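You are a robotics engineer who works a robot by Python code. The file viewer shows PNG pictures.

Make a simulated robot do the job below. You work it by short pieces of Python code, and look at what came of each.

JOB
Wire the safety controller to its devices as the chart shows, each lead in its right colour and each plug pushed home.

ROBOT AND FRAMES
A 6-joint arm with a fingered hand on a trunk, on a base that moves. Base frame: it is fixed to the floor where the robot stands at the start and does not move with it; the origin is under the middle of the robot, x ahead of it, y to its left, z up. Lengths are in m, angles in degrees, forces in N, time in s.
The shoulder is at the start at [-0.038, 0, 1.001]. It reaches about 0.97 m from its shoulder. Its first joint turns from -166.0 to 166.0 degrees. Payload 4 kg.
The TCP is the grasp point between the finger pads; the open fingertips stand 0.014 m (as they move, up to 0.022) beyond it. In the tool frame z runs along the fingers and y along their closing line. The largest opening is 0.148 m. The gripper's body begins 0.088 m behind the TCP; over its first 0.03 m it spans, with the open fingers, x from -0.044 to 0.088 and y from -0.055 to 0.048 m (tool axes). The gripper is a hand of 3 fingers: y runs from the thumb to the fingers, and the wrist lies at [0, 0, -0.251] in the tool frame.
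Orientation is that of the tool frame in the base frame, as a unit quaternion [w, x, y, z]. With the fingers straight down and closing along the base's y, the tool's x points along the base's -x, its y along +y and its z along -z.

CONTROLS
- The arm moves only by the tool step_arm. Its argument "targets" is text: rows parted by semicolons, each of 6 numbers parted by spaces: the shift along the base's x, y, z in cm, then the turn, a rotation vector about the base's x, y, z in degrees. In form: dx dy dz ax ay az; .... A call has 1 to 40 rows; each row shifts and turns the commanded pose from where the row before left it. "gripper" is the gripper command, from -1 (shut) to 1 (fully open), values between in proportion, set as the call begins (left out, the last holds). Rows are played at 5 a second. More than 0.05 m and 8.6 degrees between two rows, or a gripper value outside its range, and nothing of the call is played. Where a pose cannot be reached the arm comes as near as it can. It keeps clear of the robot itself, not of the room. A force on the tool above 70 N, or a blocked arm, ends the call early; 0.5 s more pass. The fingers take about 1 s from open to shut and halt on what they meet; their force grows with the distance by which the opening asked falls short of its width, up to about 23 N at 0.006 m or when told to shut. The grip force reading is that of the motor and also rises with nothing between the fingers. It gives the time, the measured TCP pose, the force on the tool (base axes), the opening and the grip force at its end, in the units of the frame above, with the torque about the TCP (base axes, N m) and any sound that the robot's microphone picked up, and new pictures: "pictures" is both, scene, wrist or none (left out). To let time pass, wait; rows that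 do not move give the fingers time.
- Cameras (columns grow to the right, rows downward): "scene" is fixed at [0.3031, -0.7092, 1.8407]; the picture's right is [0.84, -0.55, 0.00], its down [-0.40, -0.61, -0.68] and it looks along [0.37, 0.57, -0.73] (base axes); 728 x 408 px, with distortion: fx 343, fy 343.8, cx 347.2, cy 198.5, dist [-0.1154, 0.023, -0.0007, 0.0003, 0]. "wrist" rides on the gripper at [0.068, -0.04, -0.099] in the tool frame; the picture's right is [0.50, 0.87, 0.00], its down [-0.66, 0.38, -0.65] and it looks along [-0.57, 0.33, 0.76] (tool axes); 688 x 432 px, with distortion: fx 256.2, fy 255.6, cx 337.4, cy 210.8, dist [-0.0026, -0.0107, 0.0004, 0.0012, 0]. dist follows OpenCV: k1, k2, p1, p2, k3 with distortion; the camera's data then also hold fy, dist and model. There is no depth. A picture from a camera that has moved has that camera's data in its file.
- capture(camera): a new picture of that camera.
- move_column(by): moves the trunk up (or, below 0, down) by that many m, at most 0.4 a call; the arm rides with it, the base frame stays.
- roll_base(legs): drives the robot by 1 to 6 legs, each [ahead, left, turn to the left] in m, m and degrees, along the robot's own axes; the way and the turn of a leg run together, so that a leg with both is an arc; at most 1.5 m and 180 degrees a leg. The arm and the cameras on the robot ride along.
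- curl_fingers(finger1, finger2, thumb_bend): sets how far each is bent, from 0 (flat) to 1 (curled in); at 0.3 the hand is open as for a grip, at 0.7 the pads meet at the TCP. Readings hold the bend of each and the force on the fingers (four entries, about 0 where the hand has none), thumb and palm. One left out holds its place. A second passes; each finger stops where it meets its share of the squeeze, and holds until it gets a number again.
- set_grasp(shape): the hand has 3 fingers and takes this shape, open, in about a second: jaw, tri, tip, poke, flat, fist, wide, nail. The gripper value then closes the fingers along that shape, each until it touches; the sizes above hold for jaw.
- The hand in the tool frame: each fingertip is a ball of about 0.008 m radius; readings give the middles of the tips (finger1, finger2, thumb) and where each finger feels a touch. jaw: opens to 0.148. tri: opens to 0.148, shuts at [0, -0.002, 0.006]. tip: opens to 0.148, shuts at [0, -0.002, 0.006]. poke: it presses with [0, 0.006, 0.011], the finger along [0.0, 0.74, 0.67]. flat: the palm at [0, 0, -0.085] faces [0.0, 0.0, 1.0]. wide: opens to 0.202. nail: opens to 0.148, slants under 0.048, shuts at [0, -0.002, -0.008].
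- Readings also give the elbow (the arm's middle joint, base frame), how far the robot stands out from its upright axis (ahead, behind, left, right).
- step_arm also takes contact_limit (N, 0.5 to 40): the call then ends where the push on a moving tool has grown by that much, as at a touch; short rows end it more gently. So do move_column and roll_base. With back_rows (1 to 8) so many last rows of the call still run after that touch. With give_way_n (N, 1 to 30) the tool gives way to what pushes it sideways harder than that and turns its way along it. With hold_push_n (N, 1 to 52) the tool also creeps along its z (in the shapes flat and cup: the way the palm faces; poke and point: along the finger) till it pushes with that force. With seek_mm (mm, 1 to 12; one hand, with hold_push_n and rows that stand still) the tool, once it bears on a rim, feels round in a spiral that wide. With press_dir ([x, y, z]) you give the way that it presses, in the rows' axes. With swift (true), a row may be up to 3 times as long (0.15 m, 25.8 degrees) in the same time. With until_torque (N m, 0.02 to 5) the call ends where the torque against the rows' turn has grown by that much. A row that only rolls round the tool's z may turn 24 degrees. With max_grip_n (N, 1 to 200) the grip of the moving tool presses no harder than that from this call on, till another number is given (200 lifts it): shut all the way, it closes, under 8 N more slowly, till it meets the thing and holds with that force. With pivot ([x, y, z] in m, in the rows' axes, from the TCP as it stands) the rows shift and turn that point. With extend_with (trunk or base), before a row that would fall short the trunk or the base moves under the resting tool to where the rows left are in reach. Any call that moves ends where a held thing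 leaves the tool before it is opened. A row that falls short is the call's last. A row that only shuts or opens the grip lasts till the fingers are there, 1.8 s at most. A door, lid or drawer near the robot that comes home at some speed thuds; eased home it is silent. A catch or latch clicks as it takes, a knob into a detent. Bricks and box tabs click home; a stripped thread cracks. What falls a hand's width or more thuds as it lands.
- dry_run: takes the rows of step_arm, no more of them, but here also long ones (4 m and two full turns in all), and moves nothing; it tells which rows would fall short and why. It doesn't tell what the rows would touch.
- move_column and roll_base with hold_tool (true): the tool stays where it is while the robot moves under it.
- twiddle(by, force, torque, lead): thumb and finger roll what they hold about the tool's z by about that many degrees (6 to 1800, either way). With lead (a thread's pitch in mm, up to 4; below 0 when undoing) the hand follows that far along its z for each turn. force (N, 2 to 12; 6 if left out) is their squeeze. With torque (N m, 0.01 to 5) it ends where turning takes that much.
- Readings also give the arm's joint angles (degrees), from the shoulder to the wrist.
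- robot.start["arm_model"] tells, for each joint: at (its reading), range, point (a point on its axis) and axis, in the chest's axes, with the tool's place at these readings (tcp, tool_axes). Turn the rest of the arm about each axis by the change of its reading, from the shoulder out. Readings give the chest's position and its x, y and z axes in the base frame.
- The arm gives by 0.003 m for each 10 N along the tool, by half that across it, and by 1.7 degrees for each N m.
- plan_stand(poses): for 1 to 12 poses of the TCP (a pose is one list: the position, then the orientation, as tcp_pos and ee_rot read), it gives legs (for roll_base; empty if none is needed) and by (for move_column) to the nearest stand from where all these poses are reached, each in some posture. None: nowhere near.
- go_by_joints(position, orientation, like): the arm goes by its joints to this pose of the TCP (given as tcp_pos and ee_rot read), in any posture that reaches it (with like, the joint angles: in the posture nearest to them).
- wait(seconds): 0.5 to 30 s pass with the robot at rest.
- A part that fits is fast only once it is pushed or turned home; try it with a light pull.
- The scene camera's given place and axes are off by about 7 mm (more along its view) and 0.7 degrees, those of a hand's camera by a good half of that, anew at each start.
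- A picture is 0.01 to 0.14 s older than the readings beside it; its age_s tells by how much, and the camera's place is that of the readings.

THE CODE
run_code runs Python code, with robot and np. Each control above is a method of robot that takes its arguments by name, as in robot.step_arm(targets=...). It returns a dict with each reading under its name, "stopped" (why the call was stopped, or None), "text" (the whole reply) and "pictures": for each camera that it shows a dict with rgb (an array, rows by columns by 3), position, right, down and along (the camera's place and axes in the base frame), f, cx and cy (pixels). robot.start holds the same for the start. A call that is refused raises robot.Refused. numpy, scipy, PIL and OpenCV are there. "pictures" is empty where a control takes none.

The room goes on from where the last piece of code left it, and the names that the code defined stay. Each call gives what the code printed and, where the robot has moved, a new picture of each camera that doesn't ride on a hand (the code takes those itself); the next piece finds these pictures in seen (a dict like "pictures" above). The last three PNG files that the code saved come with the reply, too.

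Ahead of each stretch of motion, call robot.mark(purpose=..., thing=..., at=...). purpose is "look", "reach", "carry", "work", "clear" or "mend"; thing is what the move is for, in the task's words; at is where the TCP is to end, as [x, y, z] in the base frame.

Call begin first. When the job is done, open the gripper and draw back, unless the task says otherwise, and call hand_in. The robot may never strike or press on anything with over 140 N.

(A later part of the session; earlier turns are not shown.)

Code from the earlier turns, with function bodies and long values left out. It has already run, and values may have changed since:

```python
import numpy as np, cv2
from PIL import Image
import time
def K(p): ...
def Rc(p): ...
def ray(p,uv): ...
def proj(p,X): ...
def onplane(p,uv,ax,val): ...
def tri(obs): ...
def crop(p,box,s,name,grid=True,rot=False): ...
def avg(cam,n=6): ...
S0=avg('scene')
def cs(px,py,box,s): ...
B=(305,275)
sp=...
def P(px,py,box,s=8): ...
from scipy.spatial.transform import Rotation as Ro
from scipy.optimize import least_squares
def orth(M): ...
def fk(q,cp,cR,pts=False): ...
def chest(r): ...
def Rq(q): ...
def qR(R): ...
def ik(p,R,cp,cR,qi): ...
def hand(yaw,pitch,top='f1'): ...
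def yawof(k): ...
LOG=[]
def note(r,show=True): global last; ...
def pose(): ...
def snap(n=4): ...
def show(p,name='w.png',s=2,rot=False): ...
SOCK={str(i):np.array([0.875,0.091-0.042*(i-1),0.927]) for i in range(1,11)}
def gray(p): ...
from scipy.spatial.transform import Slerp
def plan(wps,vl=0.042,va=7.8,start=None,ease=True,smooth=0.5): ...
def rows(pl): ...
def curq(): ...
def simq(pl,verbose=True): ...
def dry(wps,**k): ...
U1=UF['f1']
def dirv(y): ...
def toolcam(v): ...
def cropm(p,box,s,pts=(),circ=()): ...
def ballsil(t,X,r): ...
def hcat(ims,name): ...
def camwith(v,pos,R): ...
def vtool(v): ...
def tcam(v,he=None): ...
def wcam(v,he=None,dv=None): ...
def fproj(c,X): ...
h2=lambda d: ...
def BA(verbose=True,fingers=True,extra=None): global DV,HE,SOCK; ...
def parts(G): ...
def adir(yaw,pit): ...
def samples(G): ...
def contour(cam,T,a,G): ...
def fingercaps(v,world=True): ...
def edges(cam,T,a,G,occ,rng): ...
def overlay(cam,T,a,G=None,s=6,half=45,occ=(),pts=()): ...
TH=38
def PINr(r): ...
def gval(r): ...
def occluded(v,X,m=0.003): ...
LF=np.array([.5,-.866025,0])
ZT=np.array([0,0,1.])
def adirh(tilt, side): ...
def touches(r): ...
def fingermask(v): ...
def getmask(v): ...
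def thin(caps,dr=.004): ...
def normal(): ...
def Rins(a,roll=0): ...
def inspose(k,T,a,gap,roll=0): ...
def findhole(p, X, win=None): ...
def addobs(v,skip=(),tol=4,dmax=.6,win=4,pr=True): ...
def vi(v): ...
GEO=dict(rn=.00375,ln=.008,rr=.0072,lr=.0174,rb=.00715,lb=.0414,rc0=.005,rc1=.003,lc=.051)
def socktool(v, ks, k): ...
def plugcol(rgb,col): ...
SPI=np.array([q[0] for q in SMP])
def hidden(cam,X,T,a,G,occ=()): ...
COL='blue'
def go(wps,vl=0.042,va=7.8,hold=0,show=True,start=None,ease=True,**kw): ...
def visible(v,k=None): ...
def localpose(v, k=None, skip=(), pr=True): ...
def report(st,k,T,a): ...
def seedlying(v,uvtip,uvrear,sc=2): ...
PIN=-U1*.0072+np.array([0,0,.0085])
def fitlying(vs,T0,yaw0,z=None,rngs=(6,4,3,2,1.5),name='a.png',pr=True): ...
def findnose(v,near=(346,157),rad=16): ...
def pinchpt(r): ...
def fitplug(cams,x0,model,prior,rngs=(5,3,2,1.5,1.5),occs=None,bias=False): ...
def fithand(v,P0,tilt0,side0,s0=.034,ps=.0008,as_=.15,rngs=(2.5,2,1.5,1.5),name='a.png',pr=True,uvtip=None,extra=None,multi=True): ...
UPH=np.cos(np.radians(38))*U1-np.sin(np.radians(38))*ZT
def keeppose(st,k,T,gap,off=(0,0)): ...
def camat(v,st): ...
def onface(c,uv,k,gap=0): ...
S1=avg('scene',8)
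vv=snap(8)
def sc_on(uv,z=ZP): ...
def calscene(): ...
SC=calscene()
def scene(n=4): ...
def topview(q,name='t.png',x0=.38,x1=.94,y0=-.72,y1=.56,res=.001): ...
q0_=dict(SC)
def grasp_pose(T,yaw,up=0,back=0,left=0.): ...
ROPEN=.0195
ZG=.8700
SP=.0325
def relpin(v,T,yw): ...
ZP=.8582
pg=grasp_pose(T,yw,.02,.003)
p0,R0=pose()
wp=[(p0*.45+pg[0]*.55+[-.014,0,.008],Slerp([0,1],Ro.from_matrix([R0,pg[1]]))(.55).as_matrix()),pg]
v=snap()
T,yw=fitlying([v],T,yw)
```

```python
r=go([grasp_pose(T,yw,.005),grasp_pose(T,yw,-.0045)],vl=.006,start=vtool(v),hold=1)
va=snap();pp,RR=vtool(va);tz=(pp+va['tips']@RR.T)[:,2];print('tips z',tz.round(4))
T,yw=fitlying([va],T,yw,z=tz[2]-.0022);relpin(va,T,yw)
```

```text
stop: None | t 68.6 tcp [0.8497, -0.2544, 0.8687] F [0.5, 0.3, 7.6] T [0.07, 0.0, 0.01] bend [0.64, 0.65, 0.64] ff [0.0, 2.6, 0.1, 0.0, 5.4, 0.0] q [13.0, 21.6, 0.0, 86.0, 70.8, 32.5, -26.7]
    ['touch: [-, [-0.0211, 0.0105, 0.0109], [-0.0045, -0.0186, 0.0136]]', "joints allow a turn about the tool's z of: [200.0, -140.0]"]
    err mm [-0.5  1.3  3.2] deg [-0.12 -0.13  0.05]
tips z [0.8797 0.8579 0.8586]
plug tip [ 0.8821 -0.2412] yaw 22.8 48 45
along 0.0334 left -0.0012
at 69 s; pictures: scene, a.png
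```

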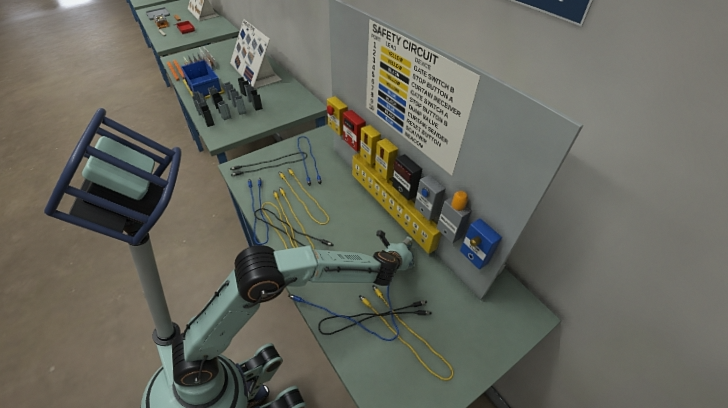

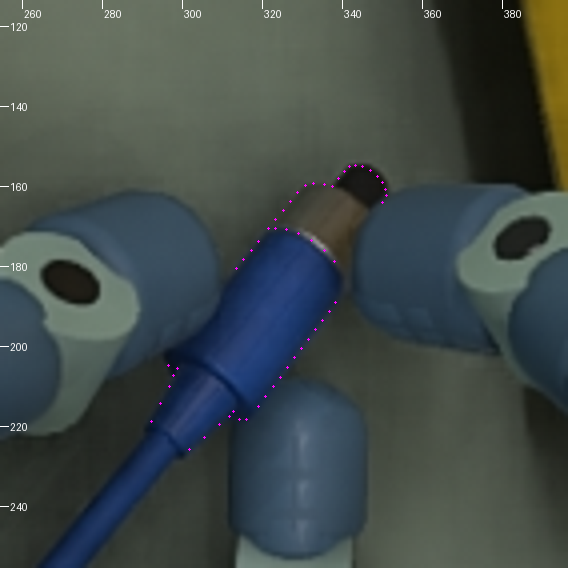

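```python
def inhand0(v,T,yw):
    pp,RR=vtool(v);a=RR.T@dirv(yw);return RR.T@(T-pp),a
def angs(a): return np.degrees(np.arctan2(a@U1,a@ZT)),np.degrees(np.arcsin(a@LF))
Tn,an=inhand0(va,T,yw);Tn=Tn+UPH*.001
r1=note(robot.step_arm(targets='0 0 0 0 0 0',gripper=-1,max_grip_n=3.5))
vb=snap(1)
robot.mark(purpose='carry',thing='blue lead, first plug, to controller port 10',at=list(inspose('10',Tn,an,.01)[0]))
pp,RR=vtool(va);st=(pp-[0,0,.003],RR)
p,R=inspose('10',Tn,an,.012)
Rm=Slerp([0,1],Ro.from_matrix([RR,R]))(.6).as_matrix()
r=go([(pp+[-.002,0,.015],RR),(pp*.4+p*.6+[-.010,0,.008],Rm),(p,R)],vl=.015,va=6,start=st,hold=1)
print(r1['fingertips'],r['fingertips'],r['grip_force'])
v=snap(1);st=localpose(v,'10')
t0=time.time()
P0=Tn-an*.033;print('nominal',Tn.round(4),angs(an))
TT,aa,im=fithand(v,P0,*angs(an),uvtip=findnose(v,fproj(tcam(v),Tn)[0],9),s0=.033,name=None,multi=False)
report(st,'10',TT,aa);print(time.time()-t0)
hcat([crop(vb,(290,130,380,220),7,'t.jpg'),im],'a.png')
```

```text
stop: None | t 69.3 tcp [0.8503, -0.2535, 0.8678] F [-0.2, 0.6, 6.0] T [0.05, 0.01, -0.02] bend [0.68, 0.66, 0.65] ff [0.1, 3.4, 0.0, 0.1, 5.3, 0.1] q [13.0, 21.6, 0.0, 86.0, 70.8, 32.5, -26.7]
    ['mean force: [-0.97, 0.46, 6.53]', 'touch: [-, [-0.0151, 0.0069, 0.0093], [-0.0043, -0.0133, 0.0124]]', "joints allow a turn about the tool's z of: [200.0, -140.0]"]
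stop: None | t 71.3 tcp [0.8512, -0.2745, 0.9272] F [-0.7, 0.4, 0.0] T [0.0, 0.02, -0.05] bend [0.71, 0.67, 0.66] ff [0.6, 2.3, 0.0, 0.0, 2.0, 0.0] q [6.1, 13.8, 0.0, 88.4, 21.0, 12.6, 37.6]
    ['touch: [[0.0001, 0.0, 0.0091], [-0.0104, 0.0029, 0.0065], [-0.0041, -0.0101, 0.0071]]', "joints allow a turn about the tool's z of: [130.0, -210.0]"]
    err mm [3.2 1.4 0.2] deg [ 0.24 -0.25 -0.06]
[[0.0097, 0.0061, 0.0065], [-0.0125, 0.0102, 0.0062], [0.0009, -0.0155, 0.0052]] [[0.0056, 0.0021, 0.004], [-0.0119, 0.0094, 0.0055], [0.0009, -0.0155, 0.0052]] 3.4
holes ['9', '10', 'beacon', 'valve'] shift [ 0.7  0.8 -0.2] [ 0.05 -0.04 -0.03] maxres 0.8
nominal [0.0108 0.0074 0.035 ] (np.float64(37.962089211925516), np.float64(0.4312556539703903))
tip tool [0.0122 0.0029 0.0343] uv [341.9 155.1] tilt 38.7 side 5.7 s 0.0321 off [-0.1  1.8 -0.4] sc 35.2 42 41 bias [-0.08] [0.5 0.2 0.7] [0.8 0.6]
nose rel. hole: in -11.0 left 6.1 up -0.5 mm; axis left 5.4 up 0.9 deg
1.0550851821899414
at 72 s; pictures: scene, a.png
```

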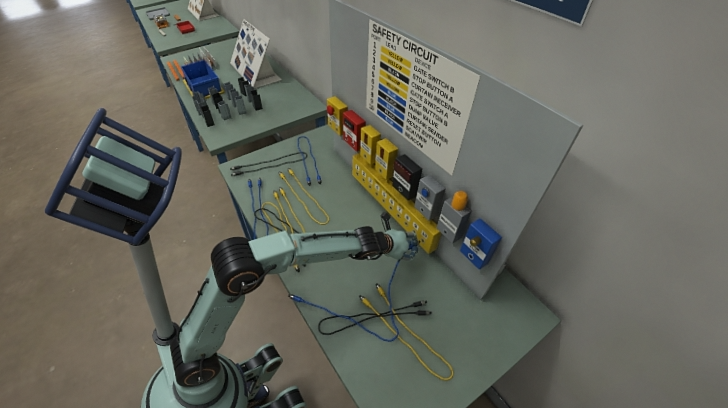

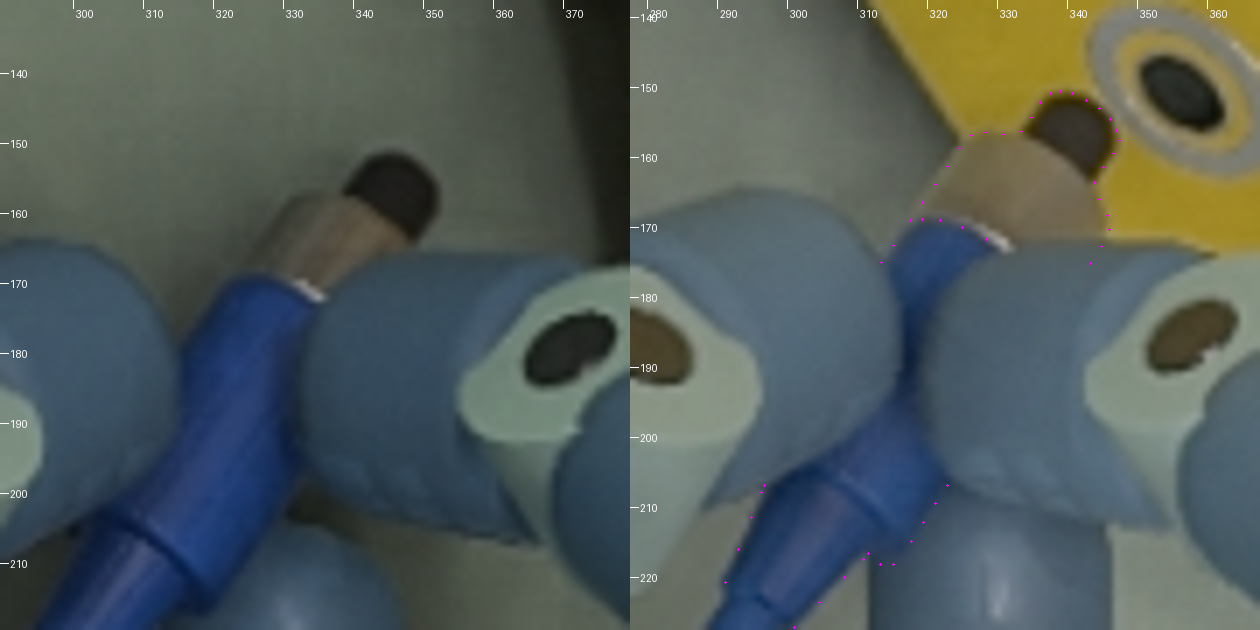

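```python
NONOSE=[False]
_hid1=hidden
def hidden(cam,X,T,a,G,occ=()):
    h=_hid1(cam,X,T,a,G,occ)
    if NONOSE[0]: h=h|(SPI==0)
    return h
def track(v,T,a,P0,nonose=False,rngs=(3,2,1.5),**k):
    NONOSE[0]=nonose
    try: return fithand(v,P0,*angs(a),uvtip=fproj(tcam(v),T)[0],s0=(T-P0)@a,name=None,multi=False,rngs=rngs,**k)
    finally: NONOSE[0]=False
P0=P0+LF*.001-UPH*.0003
v=snap(1);st=localpose(v,'10')
TT,aa,im0=track(v,TT,aa,P0);report(st,'10',TT,aa)
robot.mark(purpose='work',thing='blue plug into controller port 10',at=list(inspose('10',TT,aa,-.008)[0]))
Rr=Slerp([0,1],Ro.from_matrix([st[1],Rins(aa)]))(.8).as_matrix()
r=go([keeppose((None,Rr),'10',TT,.004)],vl=.006,va=3,start=st,hold=1)
v=snap(1);st=localpose(v,'10',skip=['10'])
T2,a2,im1=track(v,TT,aa,P0,True);report(st,'10',T2,a2);report(st,'10',TT,aa)
Tm=(T2+TT)/2
r=go([keeppose(st,'10',Tm,.002),keeppose(st,'10',Tm,-.011)],vl=.0015,start=st,contact_limit=3,ease=False)
v=snap(1);st=localpose(v,'10',skip=['10']);e=report(st,'10',Tm,aa)
if e[0]<.001:
    r=note(robot.step_arm(targets='-0.25 0 0 0 0 0'))
T3,a3,im2=track(v,Tm,aa,P0,True);report(st,'10',T3,a3)
c=camat(v,st);print('on face',onface(c,fproj(tcam(v),T3)[0],'10',.0007))
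hcat([im1,im2],'a.png');cropm(v,(320,130,370,180),14,[fproj(c,SOCK['10'])[0]]).save('b.png')
```

```text
holes ['9', '10', 'beacon', 'valve'] shift [ 0.7  0.8 -0.3] [ 0.05 -0.03 -0.02] maxres 0.8
tip tool [0.0115 0.0024 0.0345] uv [340.4 155.4] tilt 37.0 side 5.4 s 0.0317 off [-0.1  1.  -0.2] sc 36.4 40 40 bias [-0.13] [0.4 0.2 0.7] [0.8 0.6]
nose rel. hole: in -11.5 left 6.2 up -1.6 mm; axis left 5.1 up -0.8 deg
stop: None | t 74.9 tcp [0.8574, -0.2784, 0.9268] F [-0.1, -0.1, -0.6] T [-0.03, 0.02, 0.02] bend [0.72, 0.66, 0.66] ff [0.3, 2.2, 0.0, 0.0, 2.0, 0.1] q [3.5, 14.7, 0.0, 87.2, -16.2, 12.1, 75.0]
    ['touch: [[-0.0016, -0.0004, 0.0091], [-0.0115, 0.0021, 0.0071], [-0.004, -0.0088, 0.0072]]', "joints allow a turn about the tool's z of: [100.0, -250.0]"]
    err mm [ 0.2 -0.6 -1. ] deg [-0.26  0.44 -0.31]
holes ['9', 'beacon', 'valve'] shift [-0.1  0.4  0. ] [ 0.03 -0.01 -0.01] maxres 0.4
tip tool [0.0127 0.0023 0.0341] uv [341.4 154.1] tilt 39.6 side 6.5 s 0.0320 off [ 0.1  1.2 -0.4] sc 19.2 25 22 bias [-0.16] [1.  0.4 1. ] [1.9 1.3]
nose rel. hole: in -4.1 left 0.5 up 0.1 mm; axis left 1.9 up 1.9 deg
nose rel. hole: in -4.4 left -0.3 up -1.0 mm; axis left 0.6 up -0.6 deg
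stop: stopped in row 1: the held thing left the tool; the commanded pose is now the measured one | t 76.7 tcp [0.8573, -0.2785, 0.9267] F [-0.3, 0.6, 1.3] T [0.03, 0.03, 0.0] bend [0.7, 0.7, 0.7] ff [0.0, 0.0, 0.0, 0.0, 0.1, 0.1] q [3.5, 14.7, 0.0, 87.2, -16.1, 12.1, 75.0]
    ["joints allow a turn about the tool's z of: [100.0, -250.0]", 'stopped in row 1: the held thing left the tool; the commanded pose is now the measured one']
    err mm [-14.9  -0.4  -0.9] deg [-0.04 -0.    0.06]
holes ['9', 'beacon', 'valve'] shift [-0.1  0.5  0. ] [ 0.04 -0.01 -0.  ] maxres 0.5
nose rel. hole: in -4.4 left 0.0 up -0.5 mm; axis left 0.6 up -0.7 deg
stop: None | t 77.5 tcp [0.8549, -0.278, 0.9277] F [0.4, -0.3, 0.3] T [0.01, -0.02, 0.0] bend [0.7, 0.7, 0.7] ff [0.1, 0.1, 0.0, 0.0, 0.0, 0.0] q [3.5, 14.4, 0.0, 87.8, -16.5, 11.9, 75.4]
    ["joints allow a turn about the tool's z of: [100.0, -250.0]"]
tip tool [0.0142 0.0011 0.0376] uv [340.9 148.3] tilt 35.6 side 10.2 s 0.0356 off [ 0.   0.2 -0. ] sc 1.7 2 2 bias [0.05] [3.2 1.9 4.1] [6.7 5.6]
nose rel. hole: in -0.8 left 1.8 up -1.7 mm; axis left 5.3 up -2.3 deg
on face [ 1.73167619 -1.83664389]
at 78 s; pictures: scene, a.png, b.png
```

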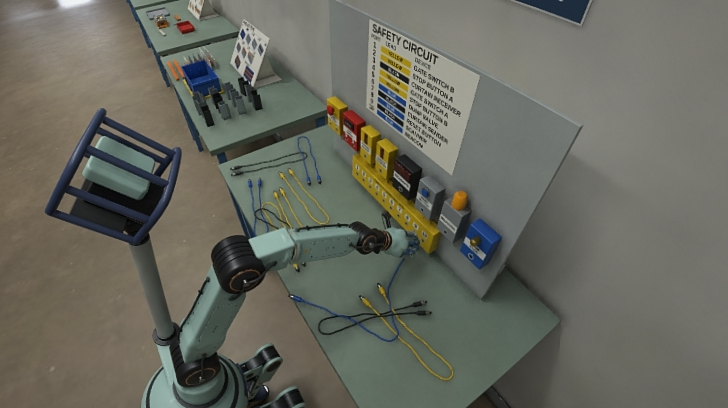

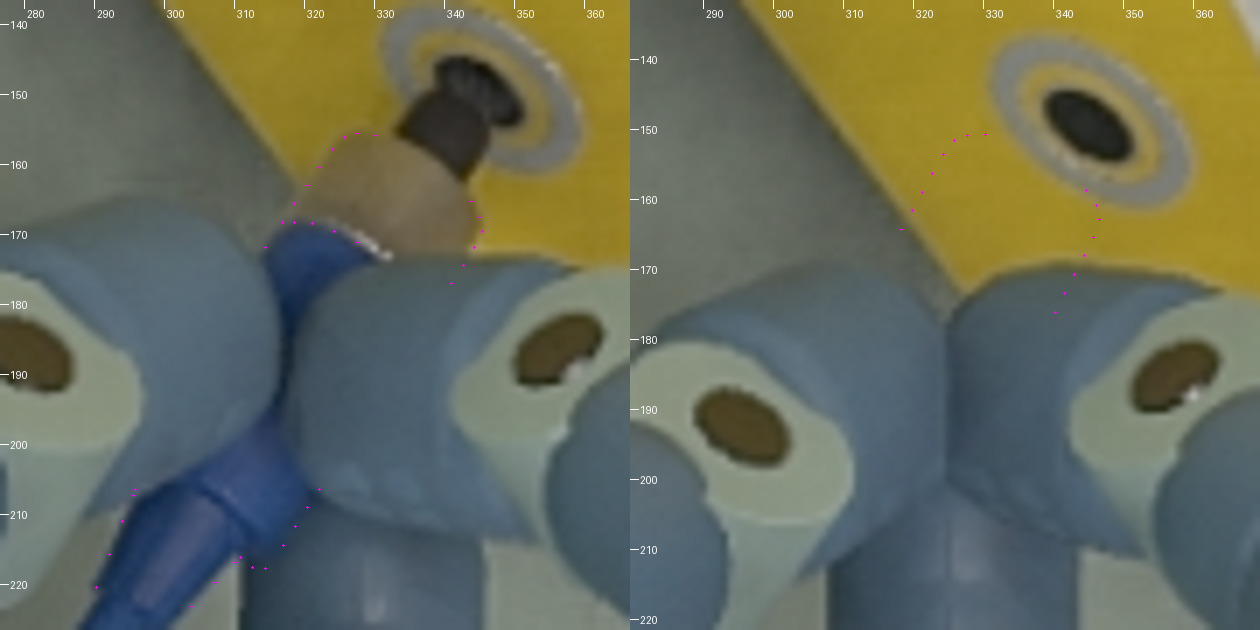

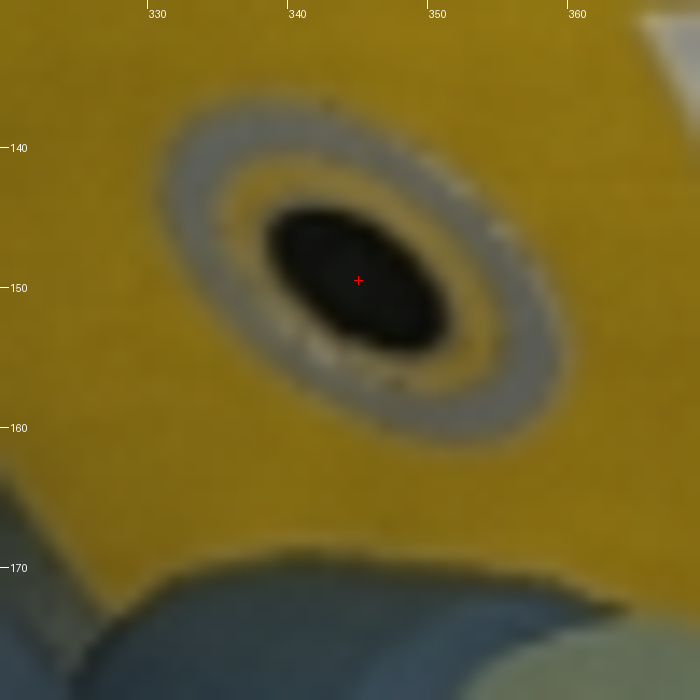

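```python
vv=snap();show(vv,'b.png');topview(scene(),'a.png')
```

```text
at 78 s; pictures: b.png, a.png
```

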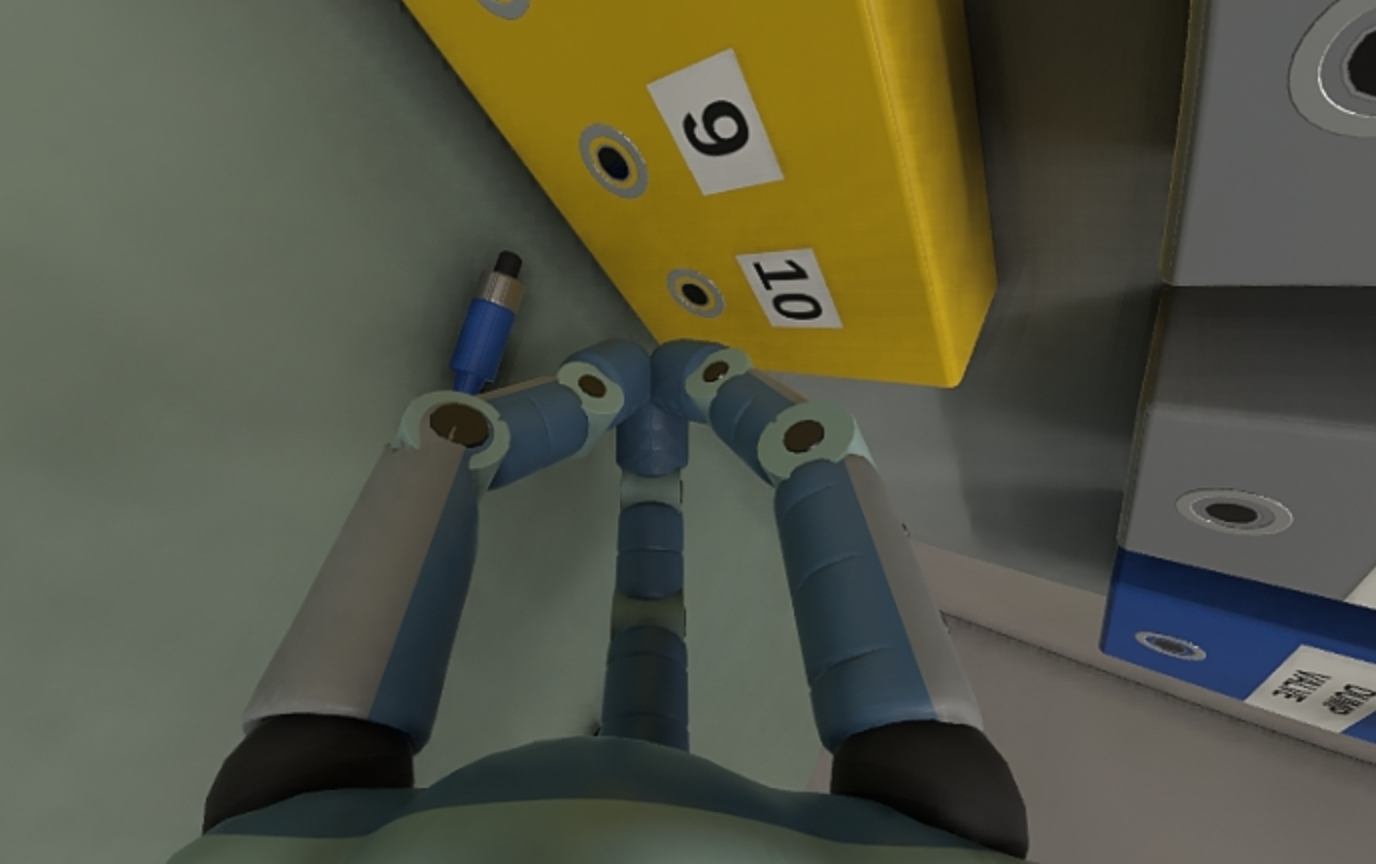

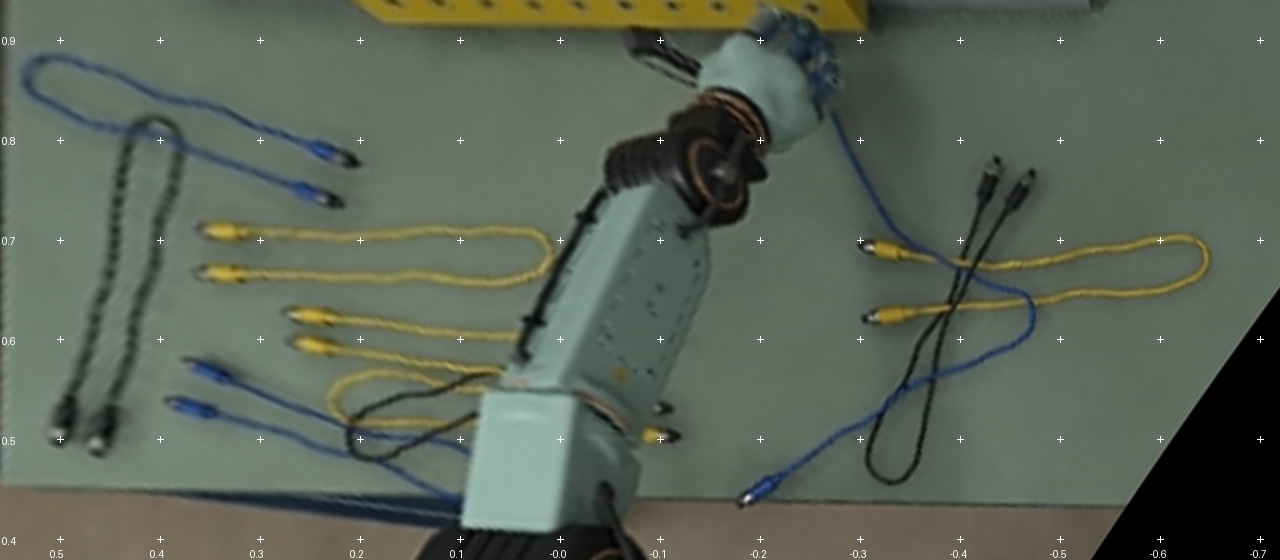

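```python
ZP=.8570
def kink(r):
    tc=touches(r)
    if not tc or tc[1] is None or tc[2] is None: return None
    tp=np.array(r['fingertips']);d2=np.array(tc[1])-tp[1];d3=np.array(tc[2])-tp[2]
    k=np.degrees([np.arctan2(-d2@UPH,d2@LF),np.arctan2(-d3@UPH,-d3@LF)])
    print('   kink f2 %.0f thumb %.0f mean %.0f'%(k[0],k[1],k.mean()),'tips',r['fingertips'],'open',r['opening'],'grip',r['grip_force']);return k
T,yw=seedlying(vv,(510,258),(469,388));T,yw=fitlying([vv],T,yw,name=None)
pg=grasp_pose(T,yw,.02,.003);p0,R0=pose()
robot.mark(purpose='mend',thing='dropped blue plug',at=list(grasp_pose(T,yw)[0]))
wp=[(p0*.45+pg[0]*.55+[-.012,0,.006],Slerp([0,1],Ro.from_matrix([R0,pg[1]]))(.55).as_matrix()),pg]
r=go(wp,vl=.012,va=5,gripper=gval(ROPEN),hold=1)
v=snap();T,yw=fitlying([v],T,yw,name=None);relpin(v,T,yw);im=fitlying.ims[0]
r=go([grasp_pose(T,yw,.005),grasp_pose(T,yw,-.004)],vl=.006,start=vtool(v),hold=1)
va=snap();pp,RR=vtool(va);tz=(pp+va['tips']@RR.T)[:,2];print('tips z',tz.round(4))
T,yw=fitlying([va],T,yw,z=tz[2]-.0022,name=None);relpin(va,T,yw)
hcat([im,fitlying.ims[0]],'a.png')
```

```text
plug tip [ 0.8856 -0.2494] yaw 19.9 47 43
stop: None | t 79.4 tcp [0.85, -0.2648, 0.89] F [1.0, 0.5, 0.1] T [0.0, 0.0, 0.03] bend [0.64, 0.64, 0.64] ff [0.0, 0.0, 0.0, 0.0, 0.0, 0.0] q [13.4, 19.8, 0.0, 85.5, 67.3, 31.9, -20.8]
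    ["joints allow a turn about the tool's z of: [190.0, -150.0]"]
    err mm [-0.3 -2.1  0. ] deg [0.33 0.02 0.11]
plug tip [ 0.8842 -0.2501] yaw 20.1 47 45
along 0.0353 left 0.0000
stop: None | t 81.1 tcp [0.852, -0.2628, 0.8691] F [-0.1, 1.4, 5.6] T [0.02, -0.01, 0.0] bend [0.64, 0.65, 0.64] ff [0.0, 2.5, 0.0, 0.1, 4.0, 0.1] q [13.0, 21.4, 0.0, 86.2, 70.2, 30.5, -24.5]
    ['touch: [-, [-0.0224, 0.0086, 0.0112], [-0.0058, -0.0198, 0.0142]]', "joints allow a turn about the tool's z of: [200.0, -140.0]"]
    err mm [ 0.3 -0.3  3.1] deg [-0.12  0.09 -0.25]
tips z [0.8799 0.8582 0.8588]
plug tip [ 0.8856 -0.2481] yaw 20.2 45 43
along 0.0332 left 0.0001
at 81 s; pictures: scene, a.png
```

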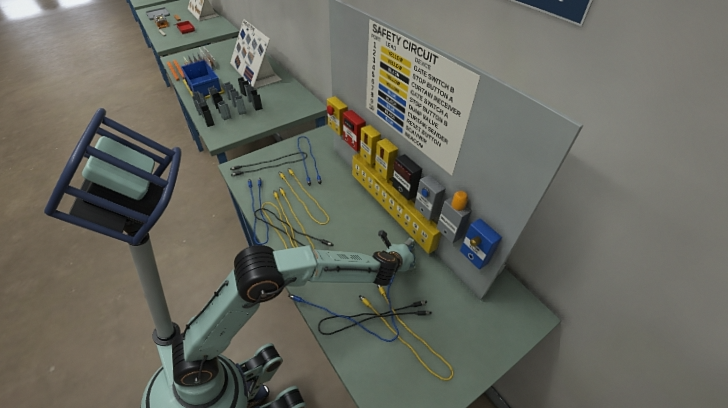

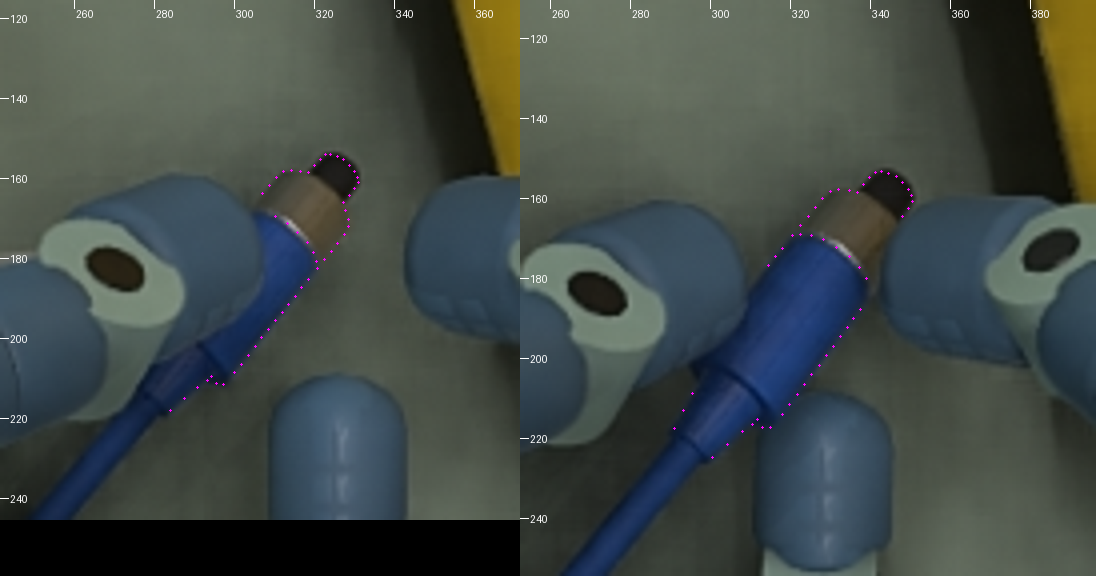

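```python
Tn,an=inhand0(va,T,yw)
r=note(robot.step_arm(targets='0 0 0 0 0 0',gripper=gval(.013),max_grip_n=6));kink(r)
vb=snap(1)
r=note(robot.wait(seconds=.6));kink(r)
vc=snap(1)
hcat([crop(vb,(290,130,380,230),7,'t.jpg'),crop(vc,(290,130,380,230),7,'t.jpg')],'a.png')
```

```text
stop: None | t 81.8 tcp [0.8525, -0.2622, 0.8679] F [-0.9, 0.8, 3.6] T [0.05, 0.01, 0.01] bend [0.69, 0.67, 0.65] ff [0.0, 4.0, 0.1, 0.0, 7.3, 0.1] q [13.0, 21.5, 0.0, 86.2, 70.3, 30.5, -24.6]
    ['mean force: [-0.95, 0.87, 5.62]', 'touch: [-, [-0.0093, 0.0044, 0.0057], [-0.004, -0.0115, 0.0092]]', "joints allow a turn about the tool's z of: [200.0, -140.0]"]
   kink f2 2 thumb 34 mean 18 tips [[0.0103, 0.0063, 0.0037], [-0.0123, 0.0091, 0.005], [0.0005, -0.0155, 0.0054]] open 0.0167 grip 6.2
stop: None | t 82.4 tcp [0.8524, -0.2622, 0.8675] F [-0.1, 1.2, 2.3] T [0.04, 0.01, 0.02] bend [0.71, 0.67, 0.65] ff [0.3, 5.1, 0.0, 0.0, 8.2, 0.1] q [13.0, 21.5, 0.0, 86.2, 70.3, 30.5, -24.6]
    ['mean force: [-0.21, 0.92, 2.72]', 'touch: [[0.0033, 0.0034, 0.0085], [-0.0087, 0.0041, 0.005], [-0.0038, -0.0116, 0.0088]]']
   kink f2 8 thumb 40 mean 24 tips [[0.0068, 0.0041, 0.0015], [-0.0108, 0.0096, 0.0049], [-0.0006, -0.0145, 0.0049]] open 0.0167 grip 6.4
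at 82 s; pictures: scene, a.png
```

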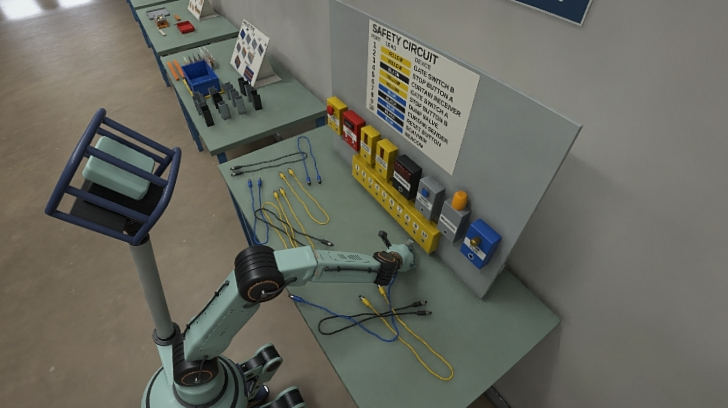

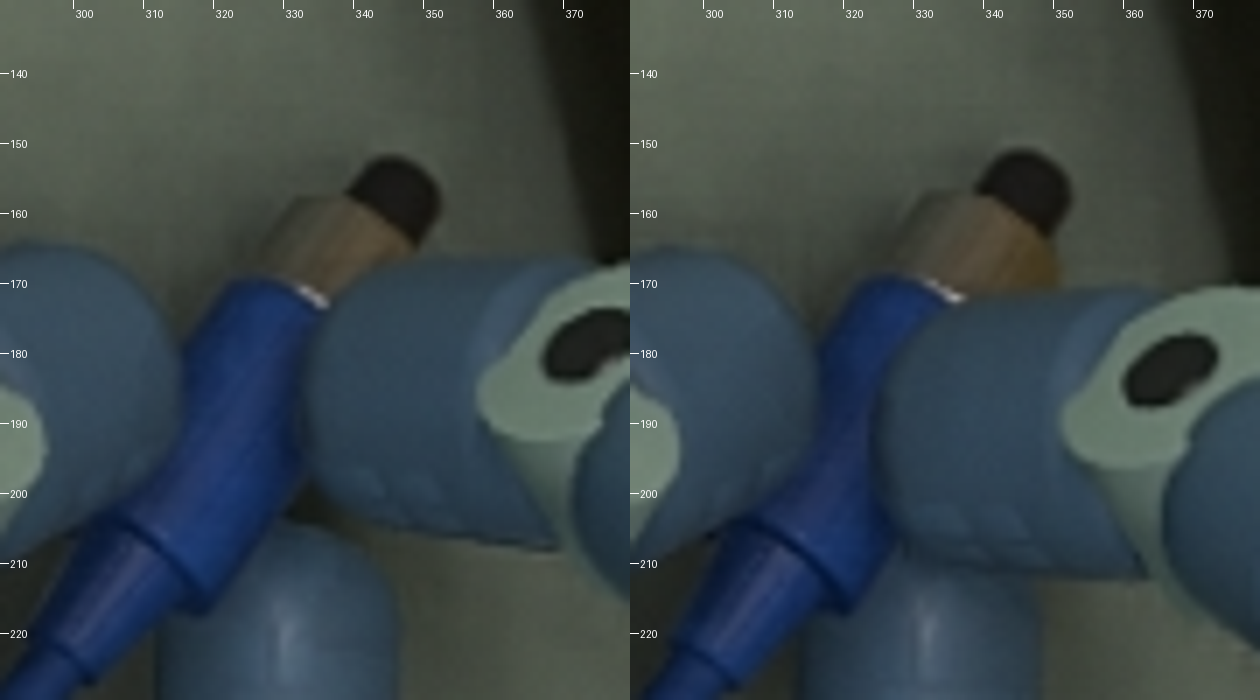

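```python
r=note(robot.curl_fingers(finger1=0.645));kink(r)
vb=snap(1)
robot.mark(purpose='carry',thing='blue lead, first plug, to controller port 10',at=[0.855,-0.278,0.927])
p,R=pose()
r=go([(p+[-.004,-.002,.018],R)],vl=.008,hold=1);kink(r)
vc=snap(1)
r=note(robot.wait(seconds=2));kink(r)
vd=snap(1)
hcat([crop(x,(290,130,370,230),6,'t.jpg') for x in(vb,vc,vd)],'a.png')
```

```text
stop: None | t 83.2 tcp [0.8525, -0.2625, 0.8678] F [0.2, -0.4, 2.8] T [0.01, 0.02, 0.02] bend [0.69, 0.67, 0.65] ff [0.0, 5.3, 0.1, 0.0, 9.2, 0.0] q [13.0, 21.5, 0.0, 86.2, 70.3, 30.5, -24.6]
    ['mean force: [-0.38, 0.18, 3.12]', 'touch: [-, [-0.0073, 0.0037, 0.0059], [-0.0031, -0.0118, 0.0087]]']
   kink f2 -2 thumb 36 mean 17 tips [[0.0108, 0.0061, 0.0018], [-0.0109, 0.0091, 0.0058], [0.0008, -0.0151, 0.0052]] open 0.0086 grip 7.3
stop: None | t 84.4 tcp [0.8482, -0.2649, 0.884] F [-1.2, -0.1, 0.3] T [0.0, 0.0, -0.05] bend [0.66, 0.67, 0.66] ff [0.0, 4.5, 0.0, 0.0, 4.6, 0.0] q [13.4, 19.9, 0.0, 85.9, 67.4, 31.6, -21.4]
    ['touch: [-, [-0.0089, 0.0032, 0.0051], [-0.0024, -0.0098, 0.0056]]', "joints allow a turn about the tool's z of: [190.0, -150.0]"]
    err mm [-0.3 -0.4 -1.8] deg [-0.04 -0.04 -0.14]
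   kink f2 8 thumb -2 mean 3 tips [[0.016, 0.0092, 0.002], [-0.011, 0.0081, 0.0047], [0.0001, -0.0152, 0.0053]] open 0.0146 grip 4.7
stop: None | t 86.7 tcp [0.8483, -0.2649, 0.884] F [0.2, 0.6, 0.4] T [0.0, 0.0, -0.02] bend [0.65, 0.67, 0.66] ff [0.0, 4.6, 0.0, 0.0, 4.5, 0.0] q [13.4, 19.9, 0.0, 85.9, 67.4, 31.6, -21.5]
    ['mean force: [0.09, 0.07, -0.05]', 'touch: [-, [-0.0076, 0.002, 0.0054], [-0.0024, -0.0093, 0.0059]]']
   kink f2 4 thumb -2 mean 1 tips [[0.0163, 0.0103, 0.0017], [-0.011, 0.0081, 0.0047], [0.0001, -0.0152, 0.0053]] open 0.0154 grip 4.9
at 87 s; pictures: scene, a.png
```

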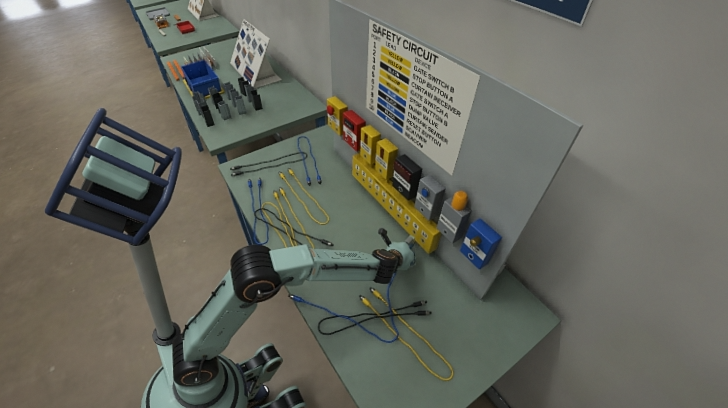

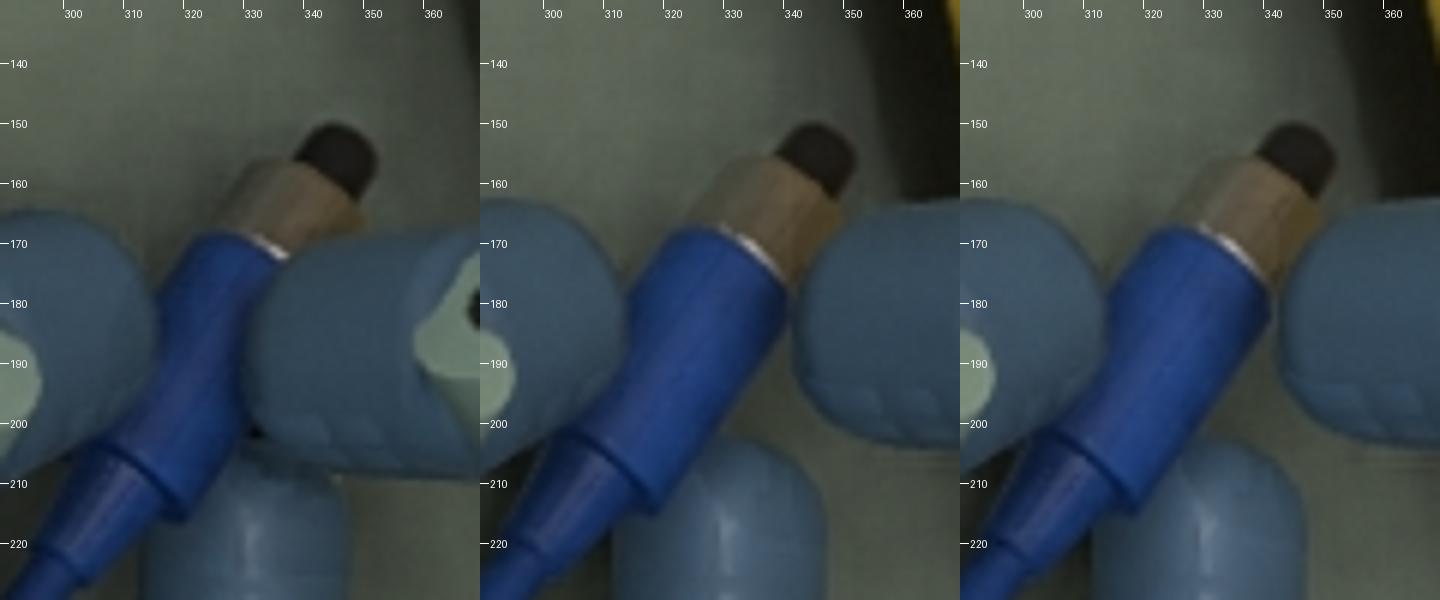

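```python
def fithand(v,P0,tilt0,side0,s0=.034,ps=(.0004,.0012),as_=.15,rngs=(2.5,2,1.5,1.5),name='a.png',pr=True,uvtip=None,extra=None,multi=True):
    c=tcam(v);c['mask']=getmask(v);c['pmask']=plugcol(v['rgb'],COL).astype(np.float32);o=thin(fingercaps(v,False),.0075)
    def mod(x): return x[:3],adirh(x[3],x[4]),GEO
    def prior(x):
        T,a,_=mod(x);d=P0-T;d=d-a*(d@a);out=np.r_[d@LF/ps[0],d@UPH/ps[1],(x[3]-np.radians(tilt0))/as_,(x[4]-np.radians(side0))/as_]
        return out if extra is None else np.r_[out,extra(T,a)]
    best=None
    for dt,ds in ([(0,0),(4,0),(-4,0),(0,4),(0,-4)] if multi else [(0,0)]):
        an=np.radians([tilt0+dt,side0+ds]);x0=np.r_[P0+adirh(*an)*s0,an]
        if uvtip is not None:
            x0=least_squares(lambda x:np.r_[prior(x)*.5,(x[3:]-an)/.02,(fproj(c,x[:3])[0]-uvtip)/.2,((x[:3]-P0)@adirh(x[3],x[4])-s0)/.002],x0,x_scale='jac').x
        x,info=fitplug([c],x0,mod,prior,rngs,[o],bias=True)
        q,n,w=edges(c,*mod(x),o,1.5);e=((fproj(c,contour(c,*mod(x))[0])-q)*n).sum(1)
        sc=(np.minimum(w*2,1)*np.exp(-.5*(e/.6)**2)).sum()-.25*(prior(x)**2).sum()
        if best is None or sc>best[0]: best=(sc,x,info)
    sc,x,info=best;fithand.sc=sc
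    T,a,_=mod(x);d=P0-T;o_=d-a*(d@a)
    if pr: print('tip tool',T.round(4),'uv',fproj(c,T)[0].round(1),'tilt %.1f side %.1f'%tuple(np.degrees(x[3:])),'s %.4f'%(-d@a),'pinch-axis l %.1f h %.1f'%(o_@LF*1e3,o_@UPH*1e3),'sc %.1f'%sc,info['n'],'bias',info['bias'].round(2))
    c=dict(c);c['rgb']=(255*(v['rgb']/255.)**.7).astype(np.uint8)
    im=overlay(c,T,a,s=7,half=45,occ=o)
    if name: im.save(name)
    return T,a,im
PP=[pinchpt(LOG[-1]),pinchpt(LOG[-2])]
P0=np.mean(PP,0)-UPH*.0007
TT,aa,im0=fithand(vd,P0,35,2,uvtip=findnose(vd),s0=.036,name=None,multi=False)
st=localpose(vd)
p,R=inspose('10',TT,aa,.007)
Rm=Slerp([0,1],Ro.from_matrix([st[1],R]))(.6).as_matrix()
r=go([(st[0]*.4+p*.6+[-.008,0,.004],Rm),(p,R)],vl=.012,va=5,start=st,hold=2);kink(r);PP.append(pinchpt(r));P0=np.mean(PP,0)-UPH*.0007
v=snap(2);st=localpose(v,'10')
TT,aa,im1=track(v,TT,aa,P0);report(st,'10',TT,aa)
hcat([im0,im1],'a.png')
```

```text
tip tool [0.0143 0.0051 0.0337] uv [346.9 154.5] tilt 40.0 side 3.7 s 0.0354 pinch-axis l -0.1 h 1.2 sc 45.8 53 bias [-0.09]
holes ['9'] shift [0.3 0.5 0.4] [-0. -0.  0.] maxres 0.5
stop: None | t 91.0 tcp [0.8543, -0.2769, 0.9263] F [-0.6, -0.8, -0.2] T [0.01, 0.0, 0.01] bend [0.65, 0.67, 0.66] ff [0.1, 4.5, 0.0, 0.0, 4.4, 0.0] q [4.0, 14.9, 0.0, 85.7, -6.4, 15.4, 64.6]
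    ['mean force: [0.01, -0.81, 0.11]', 'touch: [-, [-0.0078, 0.0026, 0.0043], [-0.0021, -0.0102, 0.0052]]', "joints allow a turn about the tool's z of: [110.0, -240.0]"]
    err mm [1.2 0.3 0.3] deg [-0.34 -0.12  0.39]
   kink f2 -1 thumb -6 mean -3 tips [[0.0163, 0.0103, 0.0017], [-0.0103, 0.0076, 0.0049], [0.0001, -0.0152, 0.0053]] open 0.0154 grip 4.2
holes ['9', '10', 'beacon', 'valve'] shift [ 0.6  0.9 -0.5] [ 0.08 -0.11 -0.03] maxres 1.7
tip tool [0.0156 0.005  0.0325] uv [348.  153.7] tilt 42.3 side 4.7 s 0.0354 pinch-axis l -0.1 h 1.1 sc 44.8 53 bias [-0.14]
nose rel. hole: in -5.5 left 1.7 up 1.4 mm; axis left 1.5 up 2.4 deg
at 91 s; pictures: scene, a.png
```

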